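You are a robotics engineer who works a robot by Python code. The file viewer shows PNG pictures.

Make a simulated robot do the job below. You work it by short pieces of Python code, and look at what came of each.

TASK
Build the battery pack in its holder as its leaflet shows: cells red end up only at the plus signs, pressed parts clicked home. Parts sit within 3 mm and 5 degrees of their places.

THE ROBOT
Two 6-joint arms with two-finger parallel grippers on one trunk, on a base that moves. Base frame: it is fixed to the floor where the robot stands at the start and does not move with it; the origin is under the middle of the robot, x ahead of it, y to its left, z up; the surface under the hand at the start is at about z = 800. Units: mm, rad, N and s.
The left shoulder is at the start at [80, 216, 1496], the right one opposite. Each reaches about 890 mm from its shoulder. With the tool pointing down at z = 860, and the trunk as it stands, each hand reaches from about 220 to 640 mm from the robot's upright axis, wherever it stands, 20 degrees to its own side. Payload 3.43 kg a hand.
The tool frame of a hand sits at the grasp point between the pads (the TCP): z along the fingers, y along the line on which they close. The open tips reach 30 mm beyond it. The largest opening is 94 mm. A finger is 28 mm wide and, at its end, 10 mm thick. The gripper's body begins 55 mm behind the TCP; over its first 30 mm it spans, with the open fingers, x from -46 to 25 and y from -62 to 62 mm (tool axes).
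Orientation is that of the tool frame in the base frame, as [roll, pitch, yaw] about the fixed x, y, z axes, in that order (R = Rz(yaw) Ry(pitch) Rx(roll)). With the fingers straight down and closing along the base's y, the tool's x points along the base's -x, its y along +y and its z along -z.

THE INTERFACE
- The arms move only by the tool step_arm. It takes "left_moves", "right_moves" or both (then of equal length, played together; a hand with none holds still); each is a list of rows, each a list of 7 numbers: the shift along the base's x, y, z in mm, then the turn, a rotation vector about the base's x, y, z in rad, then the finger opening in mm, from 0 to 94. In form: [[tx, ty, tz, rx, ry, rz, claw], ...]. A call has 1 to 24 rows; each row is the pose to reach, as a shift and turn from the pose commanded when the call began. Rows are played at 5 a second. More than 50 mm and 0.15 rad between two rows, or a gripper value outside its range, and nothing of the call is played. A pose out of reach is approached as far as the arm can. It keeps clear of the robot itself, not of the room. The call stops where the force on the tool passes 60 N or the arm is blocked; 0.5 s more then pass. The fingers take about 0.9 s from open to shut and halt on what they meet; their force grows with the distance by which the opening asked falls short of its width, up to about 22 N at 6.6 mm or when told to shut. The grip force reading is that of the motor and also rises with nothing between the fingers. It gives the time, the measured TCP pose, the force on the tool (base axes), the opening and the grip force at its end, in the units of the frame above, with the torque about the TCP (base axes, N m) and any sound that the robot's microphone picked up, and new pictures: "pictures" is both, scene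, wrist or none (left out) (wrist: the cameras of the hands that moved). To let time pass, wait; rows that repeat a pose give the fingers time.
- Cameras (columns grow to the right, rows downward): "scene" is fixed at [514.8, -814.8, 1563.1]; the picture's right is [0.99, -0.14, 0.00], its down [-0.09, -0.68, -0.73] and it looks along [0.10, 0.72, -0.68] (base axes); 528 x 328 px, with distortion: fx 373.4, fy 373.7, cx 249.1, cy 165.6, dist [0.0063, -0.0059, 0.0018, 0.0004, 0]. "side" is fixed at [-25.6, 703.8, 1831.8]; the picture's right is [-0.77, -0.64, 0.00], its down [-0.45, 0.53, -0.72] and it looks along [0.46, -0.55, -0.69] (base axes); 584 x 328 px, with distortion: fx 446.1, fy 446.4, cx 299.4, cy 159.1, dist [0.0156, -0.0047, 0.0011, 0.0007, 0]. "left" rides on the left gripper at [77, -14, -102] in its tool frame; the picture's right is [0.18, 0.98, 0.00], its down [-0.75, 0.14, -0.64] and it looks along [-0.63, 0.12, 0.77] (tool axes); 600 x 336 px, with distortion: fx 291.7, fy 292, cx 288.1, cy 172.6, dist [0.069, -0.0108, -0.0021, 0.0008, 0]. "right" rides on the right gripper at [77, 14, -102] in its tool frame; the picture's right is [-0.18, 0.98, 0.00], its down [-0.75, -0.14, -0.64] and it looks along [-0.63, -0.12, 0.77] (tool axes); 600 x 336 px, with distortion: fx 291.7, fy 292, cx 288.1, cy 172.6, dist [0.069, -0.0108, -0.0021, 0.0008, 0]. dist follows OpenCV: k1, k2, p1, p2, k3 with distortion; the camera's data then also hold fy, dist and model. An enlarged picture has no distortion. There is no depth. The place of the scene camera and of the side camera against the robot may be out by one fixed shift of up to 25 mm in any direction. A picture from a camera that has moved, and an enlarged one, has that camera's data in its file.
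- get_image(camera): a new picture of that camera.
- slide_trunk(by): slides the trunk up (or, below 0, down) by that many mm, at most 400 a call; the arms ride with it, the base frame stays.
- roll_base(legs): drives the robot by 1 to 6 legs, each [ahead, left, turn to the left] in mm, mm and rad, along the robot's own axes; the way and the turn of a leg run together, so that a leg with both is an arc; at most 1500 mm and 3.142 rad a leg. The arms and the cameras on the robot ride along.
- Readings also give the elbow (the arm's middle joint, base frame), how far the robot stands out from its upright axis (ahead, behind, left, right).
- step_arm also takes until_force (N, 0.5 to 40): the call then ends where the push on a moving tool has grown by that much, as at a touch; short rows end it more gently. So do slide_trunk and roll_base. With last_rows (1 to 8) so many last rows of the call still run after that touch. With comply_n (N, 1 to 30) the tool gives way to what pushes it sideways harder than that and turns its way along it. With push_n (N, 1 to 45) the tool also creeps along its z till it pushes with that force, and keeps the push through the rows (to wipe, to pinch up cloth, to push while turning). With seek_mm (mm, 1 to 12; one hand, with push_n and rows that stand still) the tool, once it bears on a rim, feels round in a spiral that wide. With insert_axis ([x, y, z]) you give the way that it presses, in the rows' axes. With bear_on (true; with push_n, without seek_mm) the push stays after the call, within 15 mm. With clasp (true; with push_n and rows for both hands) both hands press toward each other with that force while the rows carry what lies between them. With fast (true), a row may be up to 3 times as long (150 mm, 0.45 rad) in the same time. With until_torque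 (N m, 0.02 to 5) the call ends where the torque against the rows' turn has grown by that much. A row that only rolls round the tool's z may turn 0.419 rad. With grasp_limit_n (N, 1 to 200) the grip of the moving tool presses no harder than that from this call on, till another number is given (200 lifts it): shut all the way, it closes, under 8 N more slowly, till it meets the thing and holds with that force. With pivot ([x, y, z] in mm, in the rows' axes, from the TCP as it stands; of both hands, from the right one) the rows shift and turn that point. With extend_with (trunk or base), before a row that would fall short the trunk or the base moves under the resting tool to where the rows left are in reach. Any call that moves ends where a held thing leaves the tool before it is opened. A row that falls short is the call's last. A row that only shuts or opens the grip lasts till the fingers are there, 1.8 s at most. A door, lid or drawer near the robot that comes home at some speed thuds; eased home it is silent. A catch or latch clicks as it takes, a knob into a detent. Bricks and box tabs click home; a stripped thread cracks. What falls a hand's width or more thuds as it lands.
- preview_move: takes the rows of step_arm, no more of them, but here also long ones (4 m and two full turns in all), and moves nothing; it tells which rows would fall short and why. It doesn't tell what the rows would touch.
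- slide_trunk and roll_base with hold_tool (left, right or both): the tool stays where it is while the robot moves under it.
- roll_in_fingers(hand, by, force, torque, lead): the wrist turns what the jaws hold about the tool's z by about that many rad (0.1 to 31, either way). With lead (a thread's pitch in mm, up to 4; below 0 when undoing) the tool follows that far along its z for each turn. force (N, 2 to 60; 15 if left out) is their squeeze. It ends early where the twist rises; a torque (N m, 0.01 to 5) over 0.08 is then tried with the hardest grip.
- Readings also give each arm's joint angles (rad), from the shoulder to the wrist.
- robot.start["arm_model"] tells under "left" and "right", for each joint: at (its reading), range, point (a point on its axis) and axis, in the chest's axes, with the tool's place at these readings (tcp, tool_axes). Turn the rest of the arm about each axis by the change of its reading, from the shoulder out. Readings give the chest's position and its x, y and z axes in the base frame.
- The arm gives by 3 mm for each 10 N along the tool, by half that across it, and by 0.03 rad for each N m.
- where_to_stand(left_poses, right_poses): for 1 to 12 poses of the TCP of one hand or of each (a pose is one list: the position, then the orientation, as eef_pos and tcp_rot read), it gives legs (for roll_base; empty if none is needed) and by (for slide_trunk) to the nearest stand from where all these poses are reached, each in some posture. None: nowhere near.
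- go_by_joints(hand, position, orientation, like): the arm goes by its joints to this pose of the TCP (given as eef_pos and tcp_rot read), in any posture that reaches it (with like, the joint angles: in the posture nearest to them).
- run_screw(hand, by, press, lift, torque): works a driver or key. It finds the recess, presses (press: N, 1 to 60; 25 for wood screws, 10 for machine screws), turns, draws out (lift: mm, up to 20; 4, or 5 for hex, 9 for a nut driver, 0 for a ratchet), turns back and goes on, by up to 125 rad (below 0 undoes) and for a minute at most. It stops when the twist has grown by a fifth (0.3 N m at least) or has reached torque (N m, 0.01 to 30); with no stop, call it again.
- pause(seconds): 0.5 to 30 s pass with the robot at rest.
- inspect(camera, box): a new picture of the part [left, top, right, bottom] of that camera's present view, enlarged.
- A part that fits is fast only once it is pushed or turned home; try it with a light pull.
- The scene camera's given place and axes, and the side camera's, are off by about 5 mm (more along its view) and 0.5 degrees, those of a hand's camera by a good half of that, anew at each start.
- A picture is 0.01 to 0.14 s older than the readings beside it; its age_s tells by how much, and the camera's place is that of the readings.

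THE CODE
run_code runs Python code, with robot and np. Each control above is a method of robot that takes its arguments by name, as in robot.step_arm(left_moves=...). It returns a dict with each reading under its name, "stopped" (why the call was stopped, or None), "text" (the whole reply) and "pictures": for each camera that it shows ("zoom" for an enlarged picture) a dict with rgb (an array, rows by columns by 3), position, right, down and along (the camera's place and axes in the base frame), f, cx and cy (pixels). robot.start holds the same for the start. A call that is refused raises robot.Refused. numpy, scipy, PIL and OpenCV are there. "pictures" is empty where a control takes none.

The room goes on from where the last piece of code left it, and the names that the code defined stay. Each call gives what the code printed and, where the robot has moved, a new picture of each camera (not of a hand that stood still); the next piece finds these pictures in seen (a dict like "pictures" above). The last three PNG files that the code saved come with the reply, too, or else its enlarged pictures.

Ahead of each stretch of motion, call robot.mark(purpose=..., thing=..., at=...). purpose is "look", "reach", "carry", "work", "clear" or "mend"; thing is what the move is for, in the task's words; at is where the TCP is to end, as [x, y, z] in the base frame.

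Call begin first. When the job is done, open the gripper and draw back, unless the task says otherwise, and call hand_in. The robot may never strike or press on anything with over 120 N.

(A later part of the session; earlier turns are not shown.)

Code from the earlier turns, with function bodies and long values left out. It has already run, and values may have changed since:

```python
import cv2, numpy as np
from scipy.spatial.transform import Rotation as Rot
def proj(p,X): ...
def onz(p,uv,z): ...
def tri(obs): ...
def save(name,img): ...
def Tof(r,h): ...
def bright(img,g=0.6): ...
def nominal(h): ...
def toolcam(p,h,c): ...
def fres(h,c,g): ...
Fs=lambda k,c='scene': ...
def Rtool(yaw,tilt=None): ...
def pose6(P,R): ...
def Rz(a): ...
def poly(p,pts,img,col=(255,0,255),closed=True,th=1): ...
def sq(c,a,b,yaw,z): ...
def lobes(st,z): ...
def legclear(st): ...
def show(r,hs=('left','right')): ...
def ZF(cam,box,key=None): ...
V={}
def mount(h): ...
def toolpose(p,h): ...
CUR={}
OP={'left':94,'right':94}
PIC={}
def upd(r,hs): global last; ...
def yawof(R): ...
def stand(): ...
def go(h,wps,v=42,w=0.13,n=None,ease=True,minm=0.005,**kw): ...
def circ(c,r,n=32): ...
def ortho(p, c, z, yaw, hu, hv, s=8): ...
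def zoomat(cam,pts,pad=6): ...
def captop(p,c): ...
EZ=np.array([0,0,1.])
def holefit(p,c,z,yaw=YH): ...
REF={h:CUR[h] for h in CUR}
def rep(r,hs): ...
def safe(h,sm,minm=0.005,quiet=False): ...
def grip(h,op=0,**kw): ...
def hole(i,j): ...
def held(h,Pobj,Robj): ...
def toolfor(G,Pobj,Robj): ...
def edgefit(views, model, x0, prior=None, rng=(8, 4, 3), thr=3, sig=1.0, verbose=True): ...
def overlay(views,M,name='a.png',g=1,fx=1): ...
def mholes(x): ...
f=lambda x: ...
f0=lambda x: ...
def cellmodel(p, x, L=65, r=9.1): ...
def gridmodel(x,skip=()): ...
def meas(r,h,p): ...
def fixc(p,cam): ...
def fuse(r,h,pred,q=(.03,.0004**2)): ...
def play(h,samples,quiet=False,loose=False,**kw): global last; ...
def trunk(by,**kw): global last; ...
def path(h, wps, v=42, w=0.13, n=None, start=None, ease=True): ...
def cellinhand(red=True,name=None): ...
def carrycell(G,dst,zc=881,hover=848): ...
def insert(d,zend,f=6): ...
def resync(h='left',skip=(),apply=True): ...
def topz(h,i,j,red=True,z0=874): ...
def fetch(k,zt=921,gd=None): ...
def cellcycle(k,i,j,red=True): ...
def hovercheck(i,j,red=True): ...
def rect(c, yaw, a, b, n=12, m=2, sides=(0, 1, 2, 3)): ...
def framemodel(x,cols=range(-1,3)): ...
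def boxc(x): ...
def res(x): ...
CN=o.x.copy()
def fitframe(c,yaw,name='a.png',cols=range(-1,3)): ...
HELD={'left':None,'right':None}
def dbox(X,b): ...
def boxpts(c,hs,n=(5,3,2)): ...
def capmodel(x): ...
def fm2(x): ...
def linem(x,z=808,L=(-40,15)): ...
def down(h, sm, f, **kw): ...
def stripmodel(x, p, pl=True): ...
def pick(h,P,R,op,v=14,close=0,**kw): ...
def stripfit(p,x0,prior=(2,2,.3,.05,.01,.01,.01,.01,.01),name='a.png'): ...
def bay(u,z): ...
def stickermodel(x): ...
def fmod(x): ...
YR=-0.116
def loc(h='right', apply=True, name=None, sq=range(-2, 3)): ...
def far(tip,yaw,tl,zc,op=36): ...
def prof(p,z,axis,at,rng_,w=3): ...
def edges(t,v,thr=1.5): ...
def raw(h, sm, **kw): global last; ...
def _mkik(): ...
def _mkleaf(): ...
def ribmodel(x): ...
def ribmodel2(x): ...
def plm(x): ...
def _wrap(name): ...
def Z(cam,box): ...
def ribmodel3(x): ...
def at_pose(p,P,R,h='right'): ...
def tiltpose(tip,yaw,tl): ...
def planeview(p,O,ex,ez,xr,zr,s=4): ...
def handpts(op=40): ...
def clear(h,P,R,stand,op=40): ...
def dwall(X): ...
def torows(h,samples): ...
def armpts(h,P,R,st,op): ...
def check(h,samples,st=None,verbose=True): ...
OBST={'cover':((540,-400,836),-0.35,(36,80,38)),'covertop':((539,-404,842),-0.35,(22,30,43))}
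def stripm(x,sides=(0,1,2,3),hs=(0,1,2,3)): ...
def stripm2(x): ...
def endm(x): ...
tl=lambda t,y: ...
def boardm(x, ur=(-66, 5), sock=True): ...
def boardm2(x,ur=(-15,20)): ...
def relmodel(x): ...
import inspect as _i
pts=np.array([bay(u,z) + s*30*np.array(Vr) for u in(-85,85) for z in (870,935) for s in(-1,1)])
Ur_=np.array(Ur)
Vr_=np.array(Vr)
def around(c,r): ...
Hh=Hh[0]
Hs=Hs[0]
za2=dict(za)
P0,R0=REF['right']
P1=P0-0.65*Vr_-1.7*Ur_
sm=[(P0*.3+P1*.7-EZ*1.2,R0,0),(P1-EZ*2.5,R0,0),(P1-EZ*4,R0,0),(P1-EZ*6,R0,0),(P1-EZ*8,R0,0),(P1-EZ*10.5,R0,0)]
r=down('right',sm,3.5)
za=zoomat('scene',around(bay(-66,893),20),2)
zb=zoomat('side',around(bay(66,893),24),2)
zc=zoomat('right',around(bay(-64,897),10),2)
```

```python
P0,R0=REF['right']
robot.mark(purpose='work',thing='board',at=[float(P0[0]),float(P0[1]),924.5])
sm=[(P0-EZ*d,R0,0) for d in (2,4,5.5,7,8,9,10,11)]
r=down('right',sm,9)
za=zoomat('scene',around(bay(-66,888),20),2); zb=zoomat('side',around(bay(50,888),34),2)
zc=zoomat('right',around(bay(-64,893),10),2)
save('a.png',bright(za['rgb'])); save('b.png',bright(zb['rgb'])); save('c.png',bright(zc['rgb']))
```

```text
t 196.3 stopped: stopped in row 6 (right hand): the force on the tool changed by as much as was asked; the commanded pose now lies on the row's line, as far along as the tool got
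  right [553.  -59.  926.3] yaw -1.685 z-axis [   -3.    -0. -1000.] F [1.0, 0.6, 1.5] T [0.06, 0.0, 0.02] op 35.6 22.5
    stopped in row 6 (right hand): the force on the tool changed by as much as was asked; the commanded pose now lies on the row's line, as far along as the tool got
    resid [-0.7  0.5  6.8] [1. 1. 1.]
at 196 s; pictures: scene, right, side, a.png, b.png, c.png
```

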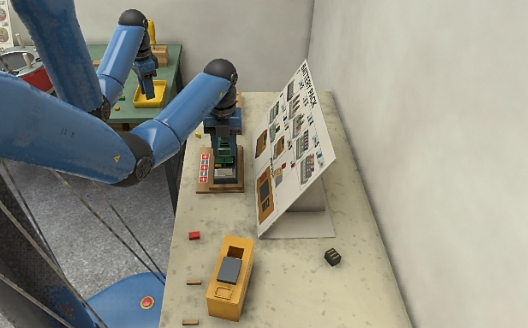

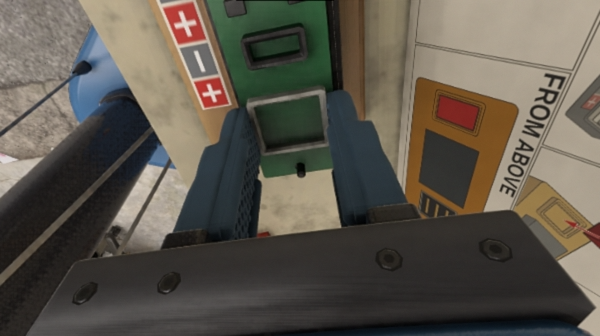

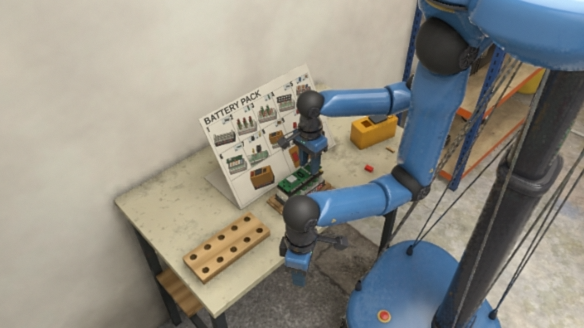

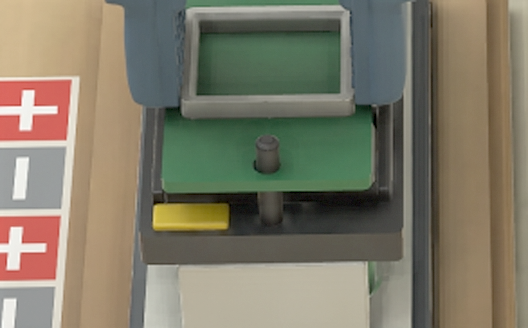

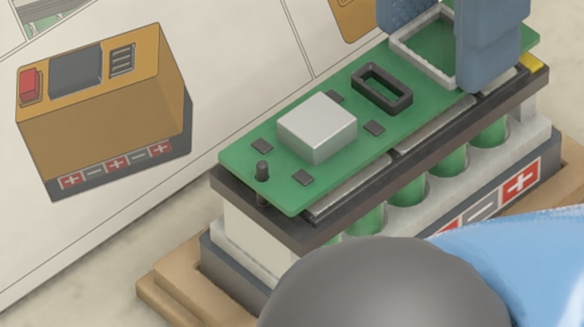

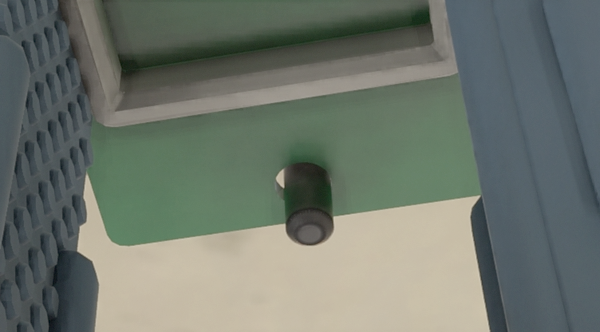

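```python
P0,R0=REF['right']; Pb0=P0.copy()
robot.mark(purpose='work',thing='board',at=[float(P0[0]),float(P0[1]),924.0])
sm=[(P0-EZ*d,R0,0) for d in (2,4,6,7.5,8.5)]
r=raw('right',sm)
za=zoomat('scene',around(bay(-66,888),20),2); zb=zoomat('side',around(bay(50,888),34),2)
zc=zoomat('right',around(bay(-64,893),10),2)
save('a.png',bright(za['rgb'])); save('b.png',bright(zb['rgb'])); save('c.png',bright(zc['rgb']))
print([l for l in r['text'].split('\n') if 'sound' in l or 'heard' in l])
```

```text
t 197.4 stopped: None
  right [553.  -59.1 926.2] yaw -1.685 z-axis [   -1.     1. -1000.] F [-1.6, -2.9, 17.5] T [-0.1, 0.07, 0.01] op 35.6 22.0
[]
at 197 s; pictures: scene, side, a.png, b.png, c.png
```

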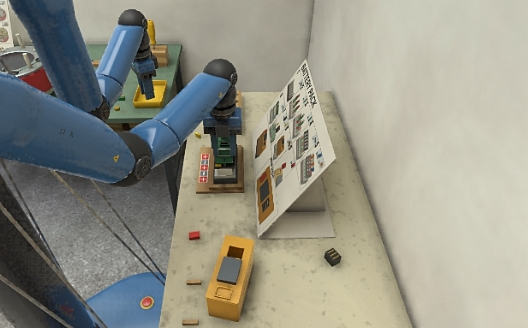

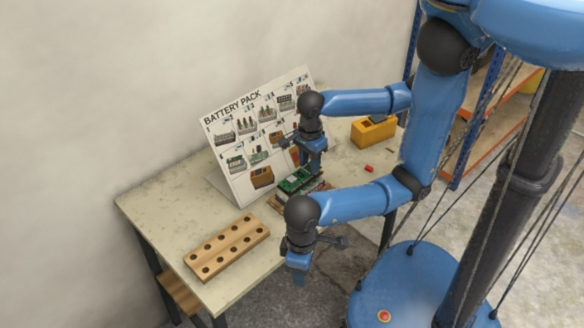

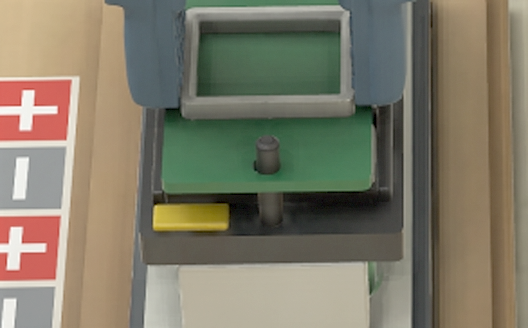

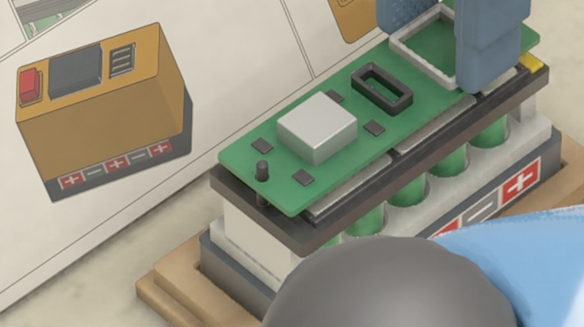

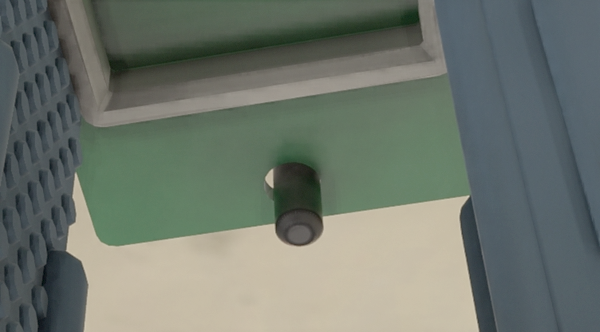

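```python
r=robot.get_image(camera='left'); pl=r['pictures']['left']
save('a.png',pl['rgb'])
print(pl['position'],pl['along'])
zf=zoomat('scene',around([482,139,808],22),2); save('b.png',bright(zf['rgb']))
print(proj(PIC['left'],np.array([[482,139,808.]])))
```

```text
[ 270.4  198.4 1037.4] [ 0.52  0.38 -0.77]
[[ 88.11 121.93]]
at 197 s; pictures: a.png, b.png
```

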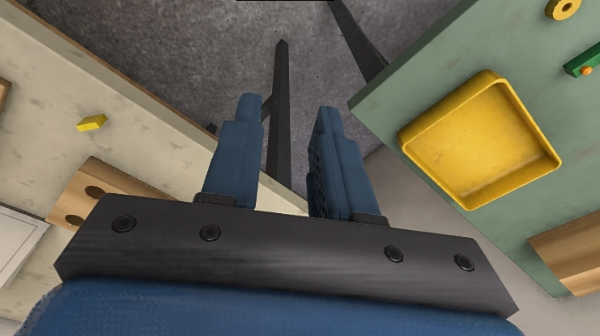

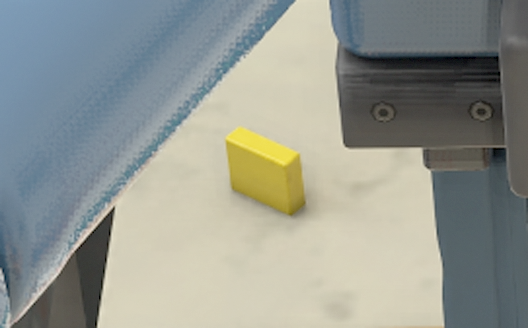

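```python
zl=zoomat('left',around([483,139,808],16),2); V['Lfu']=zl; V['Sfu']=zf
save('a.png',cv2.resize(bright(zl['rgb'],.8),None,fx=2,fy=2,interpolation=cv2.INTER_CUBIC)); save('b.png',cv2.resize(bright(zf['rgb'],.8),None,fx=2,fy=2,interpolation=cv2.INTER_CUBIC))
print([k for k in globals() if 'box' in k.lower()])
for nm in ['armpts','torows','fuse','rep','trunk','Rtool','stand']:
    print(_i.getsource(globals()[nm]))
print(CN, OBST, HELD.keys())
```

```text
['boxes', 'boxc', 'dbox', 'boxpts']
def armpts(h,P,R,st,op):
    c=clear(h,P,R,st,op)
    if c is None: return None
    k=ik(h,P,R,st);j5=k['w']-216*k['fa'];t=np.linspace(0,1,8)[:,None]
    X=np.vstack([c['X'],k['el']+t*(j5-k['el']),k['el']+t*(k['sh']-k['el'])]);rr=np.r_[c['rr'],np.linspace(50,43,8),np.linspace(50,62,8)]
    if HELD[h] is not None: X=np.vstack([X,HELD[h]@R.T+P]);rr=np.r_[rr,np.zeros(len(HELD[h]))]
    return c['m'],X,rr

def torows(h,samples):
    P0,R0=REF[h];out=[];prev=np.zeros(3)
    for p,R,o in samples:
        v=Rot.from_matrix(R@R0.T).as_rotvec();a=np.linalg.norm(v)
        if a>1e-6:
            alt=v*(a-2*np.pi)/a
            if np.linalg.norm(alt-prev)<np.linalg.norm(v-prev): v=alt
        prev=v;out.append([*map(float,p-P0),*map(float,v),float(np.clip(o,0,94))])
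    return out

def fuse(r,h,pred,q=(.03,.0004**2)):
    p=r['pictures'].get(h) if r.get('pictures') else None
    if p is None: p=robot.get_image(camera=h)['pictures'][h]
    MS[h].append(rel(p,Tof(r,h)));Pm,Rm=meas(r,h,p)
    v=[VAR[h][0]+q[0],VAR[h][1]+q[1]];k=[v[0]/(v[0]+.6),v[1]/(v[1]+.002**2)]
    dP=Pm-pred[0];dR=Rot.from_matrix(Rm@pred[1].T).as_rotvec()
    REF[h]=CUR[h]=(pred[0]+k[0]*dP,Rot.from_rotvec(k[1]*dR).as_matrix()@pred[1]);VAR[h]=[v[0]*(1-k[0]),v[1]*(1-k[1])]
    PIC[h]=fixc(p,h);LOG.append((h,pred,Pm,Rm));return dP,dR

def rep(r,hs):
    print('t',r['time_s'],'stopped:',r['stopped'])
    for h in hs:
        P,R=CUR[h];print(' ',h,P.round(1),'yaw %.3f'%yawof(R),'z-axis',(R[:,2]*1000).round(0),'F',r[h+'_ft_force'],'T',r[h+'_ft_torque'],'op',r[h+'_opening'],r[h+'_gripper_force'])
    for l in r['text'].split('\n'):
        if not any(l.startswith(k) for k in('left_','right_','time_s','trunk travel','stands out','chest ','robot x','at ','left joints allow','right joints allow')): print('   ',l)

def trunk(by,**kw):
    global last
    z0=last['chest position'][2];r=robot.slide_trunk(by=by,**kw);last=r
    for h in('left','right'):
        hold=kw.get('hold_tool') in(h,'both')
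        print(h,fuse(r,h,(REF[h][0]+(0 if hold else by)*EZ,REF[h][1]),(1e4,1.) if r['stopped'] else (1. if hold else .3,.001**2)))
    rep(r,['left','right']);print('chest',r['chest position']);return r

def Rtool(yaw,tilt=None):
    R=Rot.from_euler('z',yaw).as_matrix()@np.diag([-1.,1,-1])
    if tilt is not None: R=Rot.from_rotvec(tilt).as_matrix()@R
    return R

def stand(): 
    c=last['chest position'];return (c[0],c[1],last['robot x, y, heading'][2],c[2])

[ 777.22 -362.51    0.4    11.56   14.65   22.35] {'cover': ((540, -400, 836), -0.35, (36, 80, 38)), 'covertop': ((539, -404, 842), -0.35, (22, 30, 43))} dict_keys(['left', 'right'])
at 197 s; pictures: a.png, b.png
```

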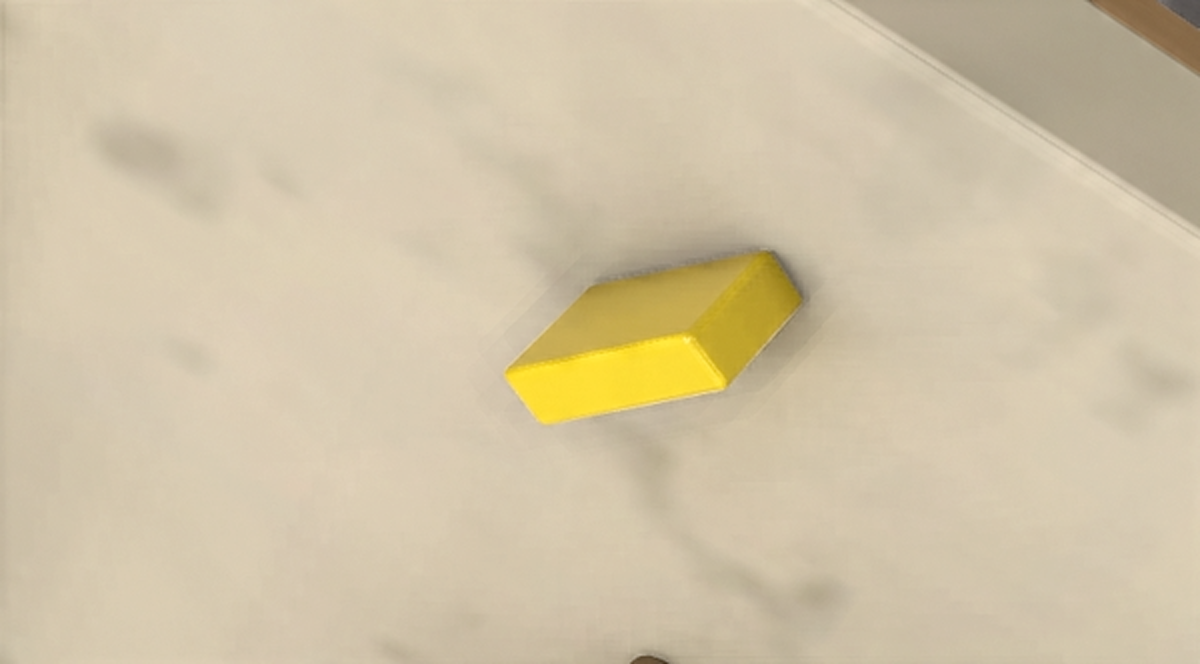

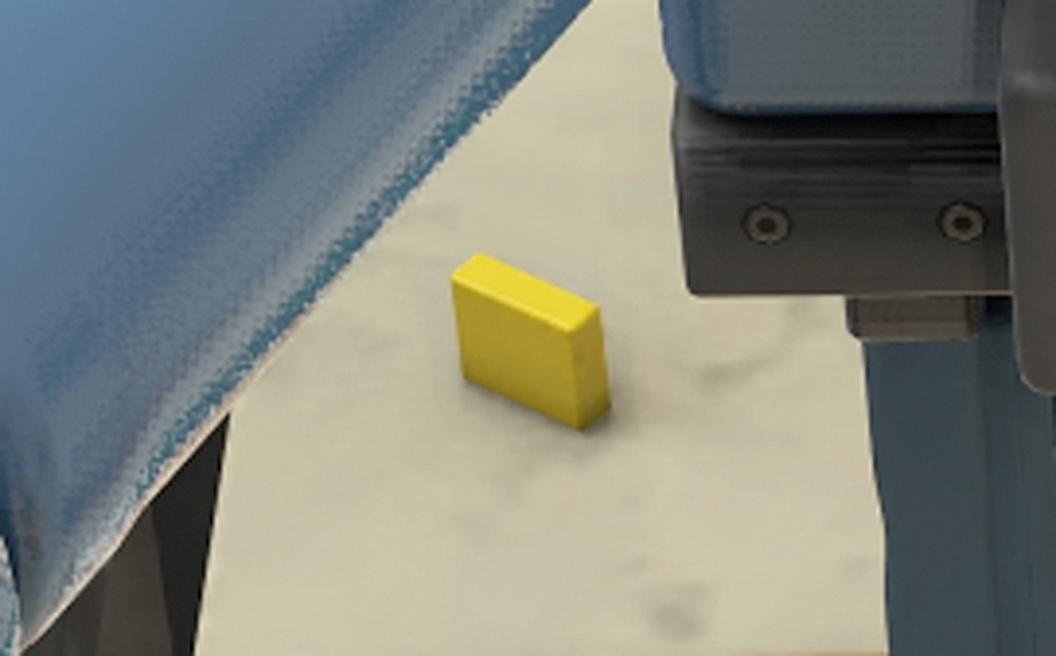

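```python
def bxedges(c,yaw,hx,hy,h,cam,n=12,m=1.2,bottom=True):
    # visible edges of an upright box (c: centre of its foot) from the camera place
    c=np.array(c,float);R=Rz(yaw);q=R.T@(np.array(cam)-c);out=[]
    L=lambda a,b:(lambda a,b:c+np.linspace(a+(b-a)/np.linalg.norm(b-a)*m,b-(b-a)/np.linalg.norm(b-a)*m,n)@R.T)(np.array(a,float),np.array(b,float))
    vx={s:s*q[0]>hx for s in(-1,1)};vy={s:s*q[1]>hy for s in(-1,1)}
    for s in(-1,1):
        out+=[L([s*hx,-hy,h],[s*hx,hy,h]),L([-hx,s*hy,h],[hx,s*hy,h])]
        if bottom and vx[s]: out.append(L([s*hx,-hy,0],[s*hx,hy,0]))
        if bottom and vy[s]: out.append(L([-hx,s*hy,0],[hx,s*hy,0]))
    for a in(-1,1):
        for b in(-1,1):
            if vx[a]!=vy[b]: out.append(L([a*hx,b*hy,0],[a*hx,b*hy,h]))
    return out
tl=np.array([(504,372),(690,337),(726,388),(544,426)])/2; ts=np.array([(601,305),(451,275),(479,252),(571,335)])/2
print(onz(zl,tl,817)); print(onz(zf,ts,817))
for a,b in (((690,337),(451,275)),((726,388),(479,252)),((544,426),(601,305)),((504,372),(571,335)),((770,249),(463,378)),((590,286),(584,432))):
    print(tri([(zl,np.array(a)/2),(zf,np.array(b)/2)]))
```

```text
[[483.94 134.22 817.  ]
 [470.76 146.41 817.  ]
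 [474.28 150.28 817.  ]
 [487.79 138.32 817.  ]]
[[489.74 131.3  817.  ]
 [472.26 139.51 817.  ]
 [475.72 143.51 817.  ]
 [485.98 126.05 817.  ]]
(array([472.75, 145.23, 813.46]), [1.0066279745928126, 1.0066279745930449])
(array([476.22, 149.17, 813.55]), [1.014254615180417, 1.0142546151802994])
(array([490.23, 137.03, 813.35]), [0.9065679457501535, 0.9065679457503381])
(array([486.58, 132.66, 812.82]), [1.1172397830018113, 1.117239783002041])
(array([472.71, 145.  , 797.9 ]), [1.0620783154200075, 1.0620783154200883])
(array([486.69, 132.61, 797.81]), [0.9431547473079551, 0.9431547473079255])
at 197 s; pictures: none, as the robot has not moved
```

```python
FU=np.array([482.0,141.2,797.8,-0.73,9.25,2.75,15.8])
HELD['right']=None
st=stand()
for yw in (0.40,-2.742,-1.171,1.971):
    for z in (840,870,900):
        print(yw,z,end=' ');check('right',[(np.array([CN[0],CN[1],z]),Rtool(yw),44)],st)
save('a.png',bright(V['Rcn']['rgb']));save('b.png',bright(V['Rcn2']['rgb']))
```

```text
0.4 840 rows 1 joint margin 0.518@0 leaf 25@0 wall 86@0 {'cover': (104, 0), 'covertop': (117, 0)}
0.4 870 rows 1 joint margin 0.586@0 leaf 24@0 wall 86@0 {'cover': (124, 0), 'covertop': (133, 0)}
0.4 900 rows 1 joint margin 0.468@0 leaf 29@0 wall 86@0 {'cover': (147, 0), 'covertop': (153, 0)}
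-2.742 840 rows 1 joint margin 0.033@0 leaf 25@0 wall 31@0 {'cover': (131, 0), 'covertop': (159, 0)}
-2.742 870 rows 1 joint margin 0.033@0 leaf 24@0 wall 31@0 {'cover': (139, 0), 'covertop': (164, 0)}
-2.742 900 rows 1 joint margin 0.033@0 leaf 29@0 wall 31@0 {'cover': (150, 0), 'covertop': (174, 0)}
-1.171 840 rows 1 joint margin 0.518@0 leaf 25@0 wall 81@0 {'cover': (126, 0), 'covertop': (156, 0)}
-1.171 870 rows 1 joint margin 0.586@0 leaf 10@0 wall 81@0 {'cover': (134, 0), 'covertop': (160, 0)}
-1.171 900 rows 1 joint margin 0.468@0 leaf -5@0 wall 81@0 {'cover': (140, 0), 'covertop': (168, 0)}
1.971 840 rows 1 joint margin 0.518@0 leaf 25@0 wall 81@0 {'cover': (126, 0), 'covertop': (156, 0)}
1.971 870 rows 1 joint margin 0.586@0 leaf 24@0 wall 81@0 {'cover': (134, 0), 'covertop': (160, 0)}
1.971 900 rows 1 joint margin 0.468@0 leaf 29@0 wall 81@0 {'cover': (140, 0), 'covertop': (168, 0)}
at 197 s; pictures: a.png, b.png
```

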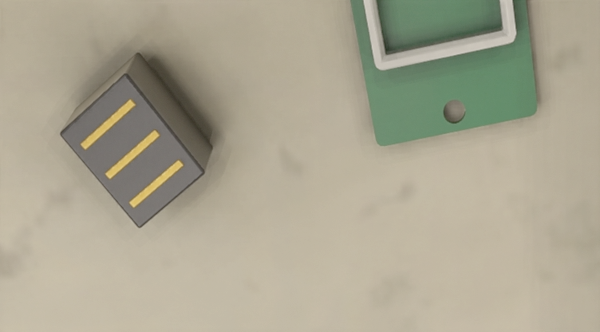

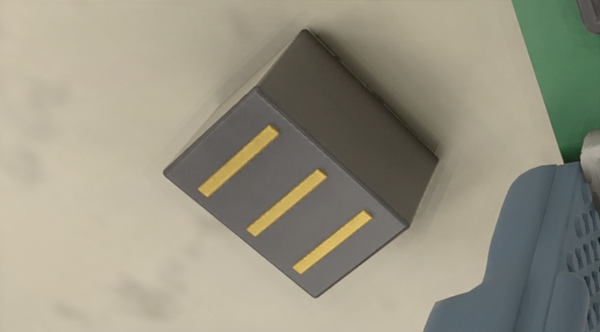

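```python
P0,R0=REF['right']; print(P0,Pb0)
Pu=np.r_[Pb0[:2],926.6]
rel_=[(np.r_[Pb0[:2],922.5],R0,0),(Pu,R0,0),(Pu+EZ*.3,R0,48)]
OP['right']=48
def mk():
    return path('right',[(Pu+EZ*22,R0,48,18),((565,-130,962),Rtool(-1.5),48),((610,-300,962),Rtool(-0.85),46),((690,-395,940),Rtool(-0.15),44),((762,-380,900),Rtool(0.33),44),((CN[0],CN[1],872),Rtool(0.40),44,25)],start=(Pu,R0))
sm=mk(); OP['right']=0
check('right',sm)
for s in sm: print(s[0].round(0),round(yawof(s[1]),2))
```

```text
[553.67 -59.48 917.85] [553.67 -59.48 926.35]
rows 20 joint margin 0.042@8 leaf 24@19 wall 86@19 {'cover': (56, 9), 'covertop': (59, 10)}
[554. -59. 940.] -1.69
[555. -66. 953.] -1.65
[ 561. -109.  961.] -1.55
[ 569. -149.  962.] -1.44
[ 576. -186.  962.] -1.31
[ 585. -222.  962.] -1.18
[ 594. -255.  962.] -1.06
[ 603. -284.  962.] -0.93
[ 614. -309.  962.] -0.8
[ 626. -332.  960.] -0.68
[ 640. -355.  957.] -0.55
[ 655. -374.  952.] -0.42
[ 671. -389.  947.] -0.3
[ 687. -395.  941.] -0.17
[ 706. -394.  934.] -0.04
[ 727. -391.  924.] 0.08
[ 747. -386.  913.] 0.21
[ 763. -380.  899.] 0.33
[ 773. -369.  881.] 0.38
[ 777. -363.  872.] 0.4
at 197 s; pictures: none, as the robot has not moved
```

```python
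robot.mark(purpose='clear',thing='board',at=[float(Pu[0]),float(Pu[1]),948.0])
r=raw('right',[(np.r_[Pb0[:2],922.5],R0,0),(Pu,R0,0),(Pu,R0,48)])
print(r['right_opening'])
assert r['right_opening']>44
REF['right']=(Pu,R0)
robot.mark(purpose='reach',thing='connector',at=[float(CN[0]),float(CN[1]),840.0])
r=play('right',safe('right',mk()))
zc=zoomat('right',around([CN[0],CN[1],809],20),2);V['Rcn3']=zc
def cnm(x,p=None):
    p=zc if p is None else p
    return [(e,0) for e in bxedges([x[0],x[1],x[2]],x[3],x[4],x[5],x[6],p['position'])]
x=edgefit([zc],cnm,[CN[0],CN[1],797.8,CN[2],CN[3],CN[4],CN[5]],prior=[3,3,1,.05,.1,.1,.2],rng=(14,8,4));overlay([zc],cnm(x),'a.png',.7,2)
zb=zoomat('side',pts);save('b.png',bright(zb['rgb']))
```

```text
t 198.5 stopped: None
  right [553.5 -59.2 925.9] yaw -1.685 z-axis [   -3.     0. -1000.] F [0.6, -0.5, 0.2] T [-0.02, 0.03, 0.01] op 47.8 0.1
47.8
rows 20 joint margin 0.033@8 leaf 24@19 wall 86@19 {'cover': (56, 9), 'covertop': (59, 10)}
t 203.0 stopped: None
  right [ 776.9 -362.5  871.9] yaw 0.400 z-axis [   -0.    -1. -1000.] F [-0.4, 0.0, 0.2] T [-0.02, -0.02, 0.01] op 44.8 0.1
    resid [-0.9  0.1 -0.4] [-4.  2.  1.]
fit [776.82, -361.869, 797.81, 0.403, 11.533, 14.668, 23.565] n 91 med 0.33
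at 203 s; pictures: scene, right, side, a.png, b.png
```

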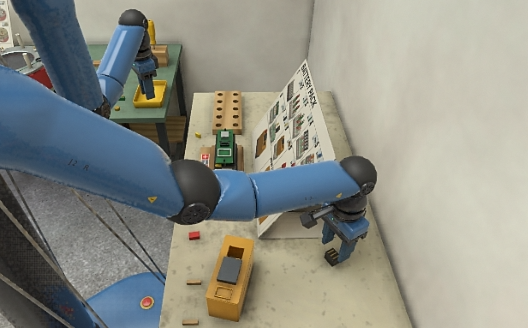

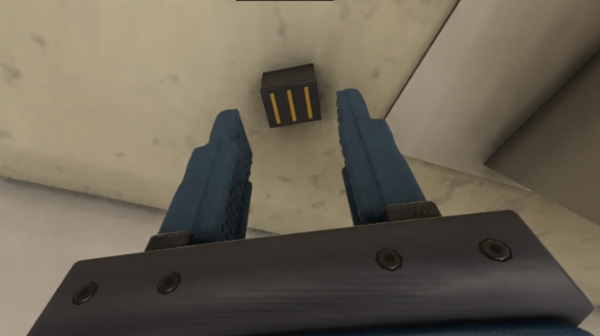

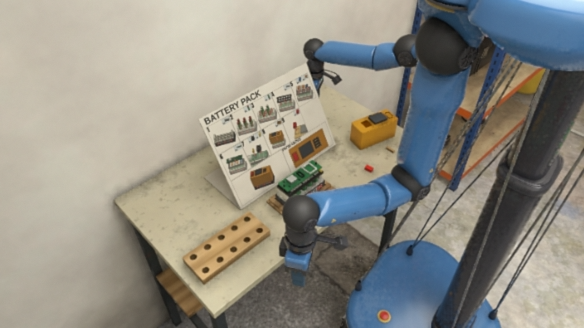

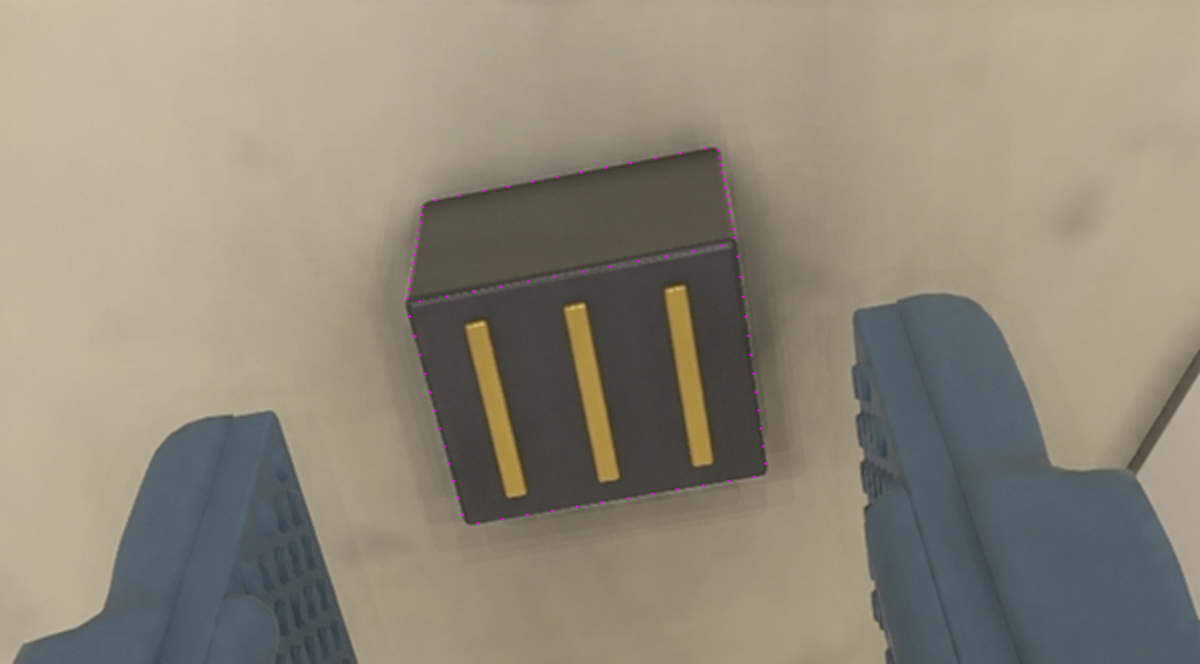

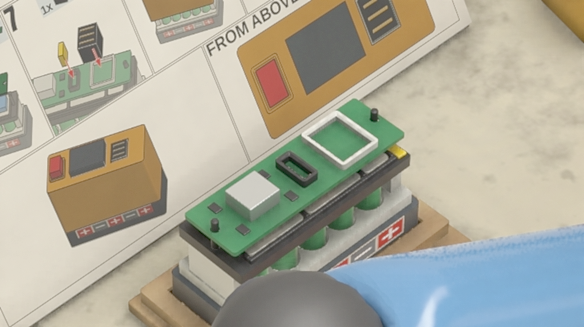

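```python
CN2=x.copy()
Pg=np.array([x[0],x[1],840.0]);Rg=Rtool(x[3])
robot.mark(purpose='reach',thing='connector',at=list(map(float,Pg)))
r=pick('right',Pg,Rg,40)
zc=zoomat('right',around([x[0],x[1],809],20),2);V['Rcn4']=zc
x=edgefit([zc],cnm,CN2,prior=[3,3,1,.05,.1,.1,.2],rng=(14,8,4));overlay([zc],cnm(x),'a.png',.7,2)
```

```text
rows 4 joint margin 0.567@2 leaf 22@0 wall 86@0 {'cover': (104, 2), 'covertop': (117, 2)}
t 204.3 stopped: None
  right [ 776.9 -361.5  840.1] yaw 0.402 z-axis [   -0.     1. -1000.] F [0.5, -0.2, 1.4] T [-0.01, -0.06, 0.01] op 29.2 22.0
    resid [0.2 1.4 0.4] [ 4.  1. -4.]
fit [776.208, -361.571, 798.359, 0.388, 11.18, 14.707, 24.083] n 81 med 0.32
at 204 s; pictures: scene, right, side, a.png
```

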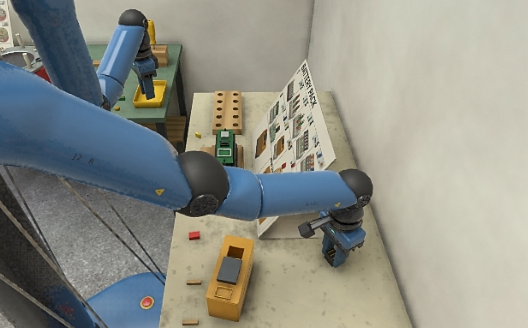

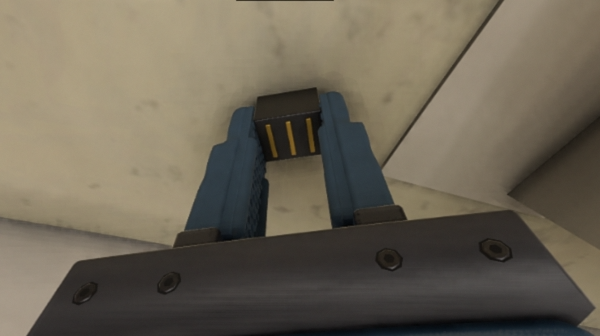

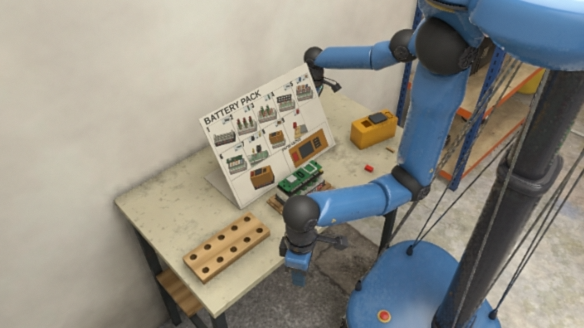

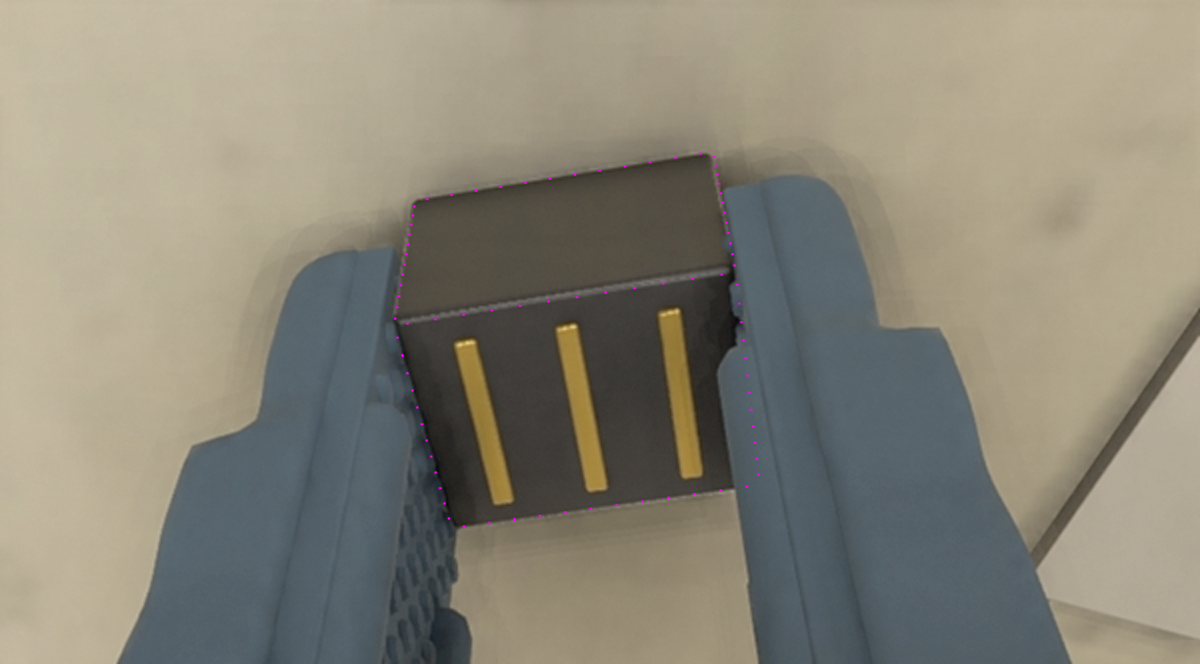

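```python
Gc=held('right',[x[0],x[1],797.8],Rz(CUR['right'][1][0,0]*0+yawof(CUR['right'][1])))
print(Gc)
HELD['right']=boxpts(Gc[0]-[0,0,12],(11.6,14.7,12))
YU=YR+np.pi/2
Ph,Rh=toolfor(Gc,bay(-36,904),Rz(YU)); print(Ph,yawof(Rh))
P0,R0=REF['right']
sm=path('right',[(P0+[-2,-2,28],R0,0,24),((735,-385,915),Rtool(0.5),0),((650,-370,950),Rtool(0.72),0),((585,-260,958),Rtool(1.0),0),((558,-120,956),Rtool(1.35),0),(Ph,Rh,0,30)])
check('right',sm)
robot.mark(purpose='carry',thing='connector',at=[float(Ph[0]),float(Ph[1]),933.5])
r=play('right',safe('right',sm))
zc=zoomat('right',around(bay(-34,900),26),2);V['Rcn5']=zc
za=zoomat('scene',around(bay(-40,900),26),2); zb=zoomat('side',around(bay(-36,900),30),2)
save('a.png',cv2.resize(bright(zc['rgb'],.7),None,fx=2,fy=2,interpolation=cv2.INTER_CUBIC)); save('b.png',cv2.resize(bright(za['rgb']),None,fx=2,fy=2,interpolation=cv2.INTER_CUBIC)); save('c.png',cv2.resize(bright(zb['rgb']),None,fx=2,fy=2,interpolation=cv2.INTER_CUBIC))
```

```text
(array([ 0.64,  0.14, 42.31]), array([[-1.,  0., -0.],
       [-0.,  1.,  0.],
       [ 0.,  0., -1.]]))
[554.48 -57.6  946.31] 1.4547963267948965
rows 15 joint margin 0.038@7 leaf 23@0 wall 87@0 {'cover': (39, 6), 'covertop': (59, 5)}
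rows 15 joint margin 0.038@7 leaf 23@0 wall 87@0 {'cover': (39, 6), 'covertop': (59, 5)}
t 207.8 stopped: None
  right [554.2 -57.7 946.4] yaw 1.455 z-axis [   -1.     0. -1000.] F [-0.1, 0.0, -1.0] T [-0.01, 0.02, 0.01] op 29.1 21.6
    resid [-1.  -0.3  0.5] [ 1. -2.  1.]
at 208 s; pictures: scene, right, side, a.png, b.png, c.png
```

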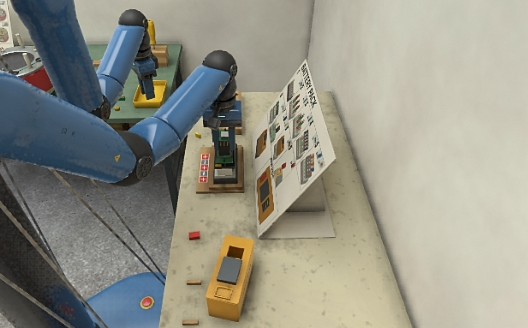

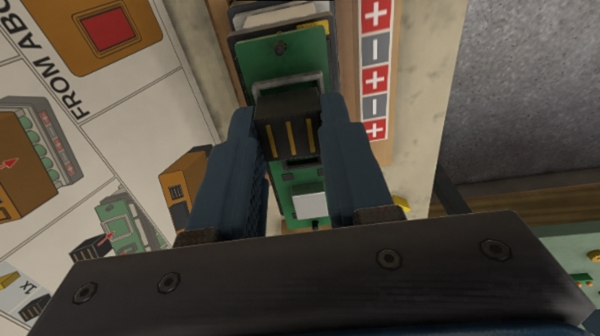

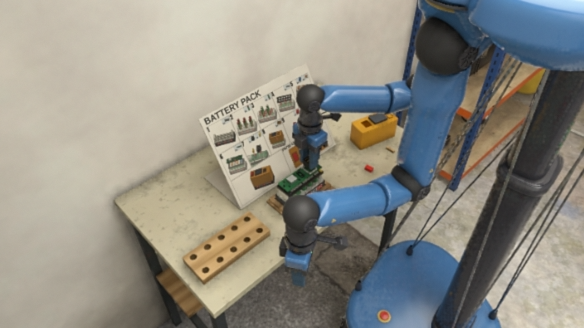

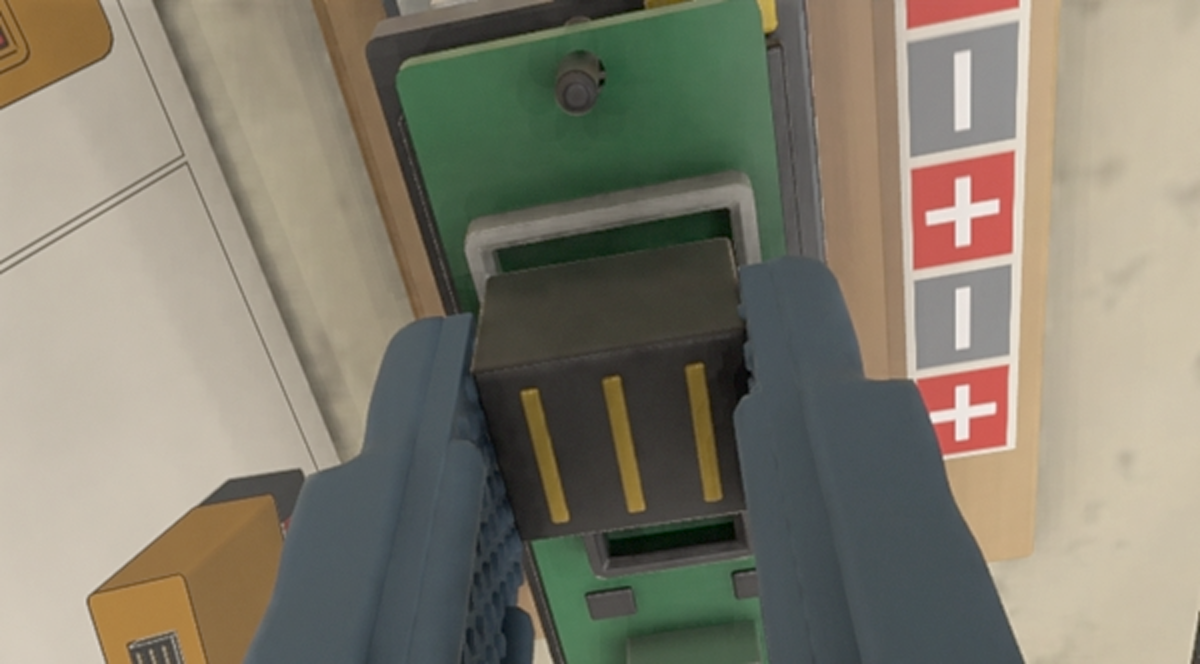

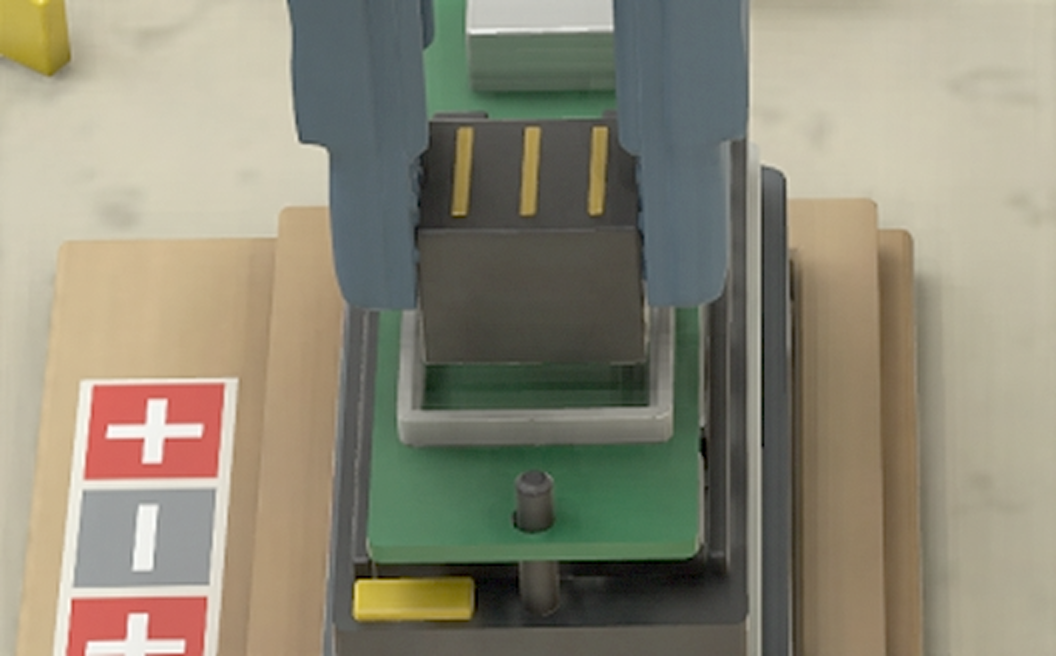

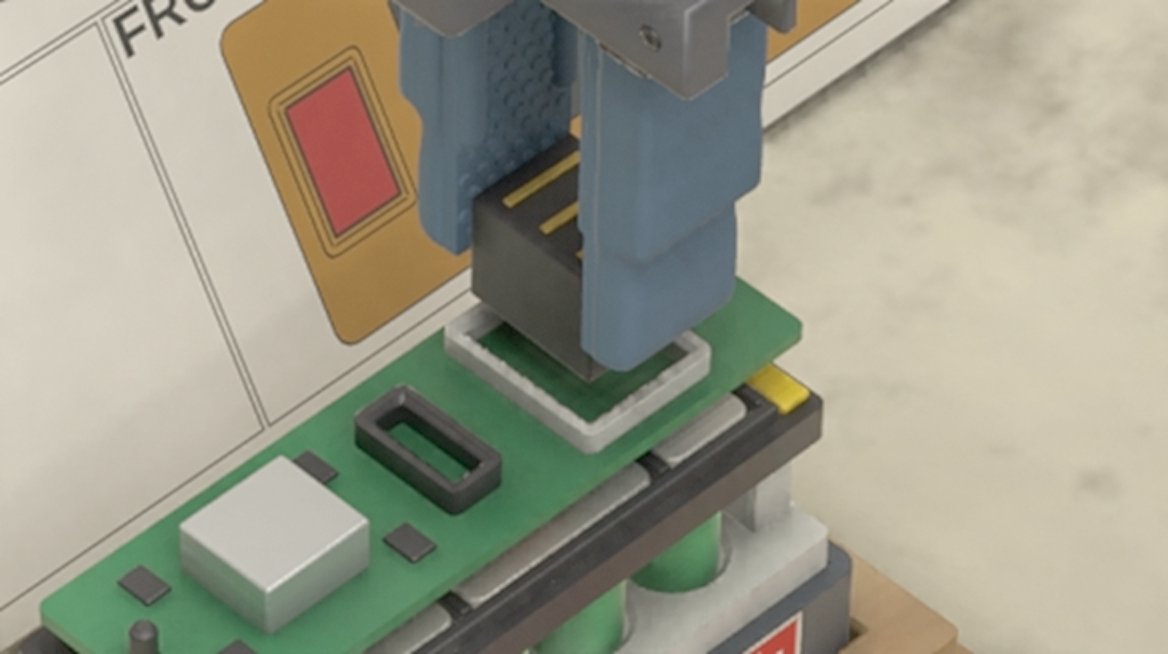

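```python
vw=[zc,za,zb]
def cmod(x):
    # 0-2 board-top point at socket centre; 3 yaw; 4-6 connector foot (v,u,z); 7 dyaw; 8 pitch about v; 9,10 scene shift; 11,12 side shift; 13 height
    out=[];Rf=Rz(x[3]);Rc=Rf@Rz(x[7])@Rot.from_rotvec([x[8],0,0]).as_matrix();a,b,H=14.67,11.56,x[13];A,B_,h=18.35,15.35,5.3
    for vi,p in enumerate(vw):
        c=np.array(x[:3])+(0 if vi==0 else x[7+2*vi]*np.array(p['right'])+x[8+2*vi]*np.array(p['down']));cc=c+Rf@np.array(x[4:7])
        L=lambda a_,b_,n=12:c+np.linspace(a_,b_,n)@Rf.T;C=lambda a_,b_,n=12:cc+np.linspace(a_,b_,n)@Rc.T
        if vi==0:
            M=[L([-16,-B_,0],[16,-B_,0]),L([-A,-14,h],[-A,-5,h]),L([A,-14,h],[A,-8,h]),L([-22,-33,0],[-22,-10,0]),L([22,-33,0],[22,-10,0]),L([-19,-35,0],[19,-35,0]),
               C([-13,-b,0],[13,-b,0]),C([-13,-b,H],[13,-b,H]),C([-10,b,H],[13,b,H]),C([a,-b,2],[a,-b,16]),C([-a,-b,2],[-a,-b,12])]
        elif vi==1:
            M=[L([-16,-B_,0],[16,-B_,0]),L([-A,-14,h],[-A,2,h]),L([A,-14,h],[A,2,h]),L([-22,-33,0],[-22,0,0]),L([22,-33,0],[22,0,0]),L([-19,-35,-2.8],[-4,-35,-2.8]),
               C([-13,-b,0],[13,-b,0]),C([-13,-b,H],[13,-b,H]),C([-5,b,H],[8,b,H]),C([a,-b,1],[a,-b,8]),C([-a,-b,1],[-a,-b,8])]
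        else:
            M=[L([-16,B_,0],[16,B_,0]),L([-A,-13,0],[-A,13,0]),L([A,10,h],[A,14,h],5),L([22,22,0],[22,60,0]),L([-19,-35,0],[-6,-35,0]),
               C([-11,b,0],[13,b,0]),C([-9,b,H],[13,b,H]),C([a,b,2],[a,b,10]),C([a,-8,H],[a,9,H])]
        out+=[(m,0,[vi]) for m in M]
    return out
x0=np.r_[bay(-36,891.4),YR,0,0,12.6,0,0,0,0,0,0,23.6]
x=edgefit(vw,cmod,x0,prior=[3,3,2,.02,2,2,3,.02,.03,4,4,4,4,.5],rng=(12,7,4,3))
overlay(vw[:1],cmod(x),'a.png',.6,2)
M=cmod(x)
for vi,n in ((1,'b.png'),(2,'c.png')): overlay([vw[vi]],[(m[0],0) for m in M if vi in m[2]],n,.6,2)
```

```text
fit [553.649, -59.329, 897.793, -0.079, -0.85, -3.716, 9.086, -0.077, -0.083, 0.308, 4.943, -4.207, 2.705, 26.662] n 272 med 0.66
at 208 s; pictures: a.png, b.png, c.png
```

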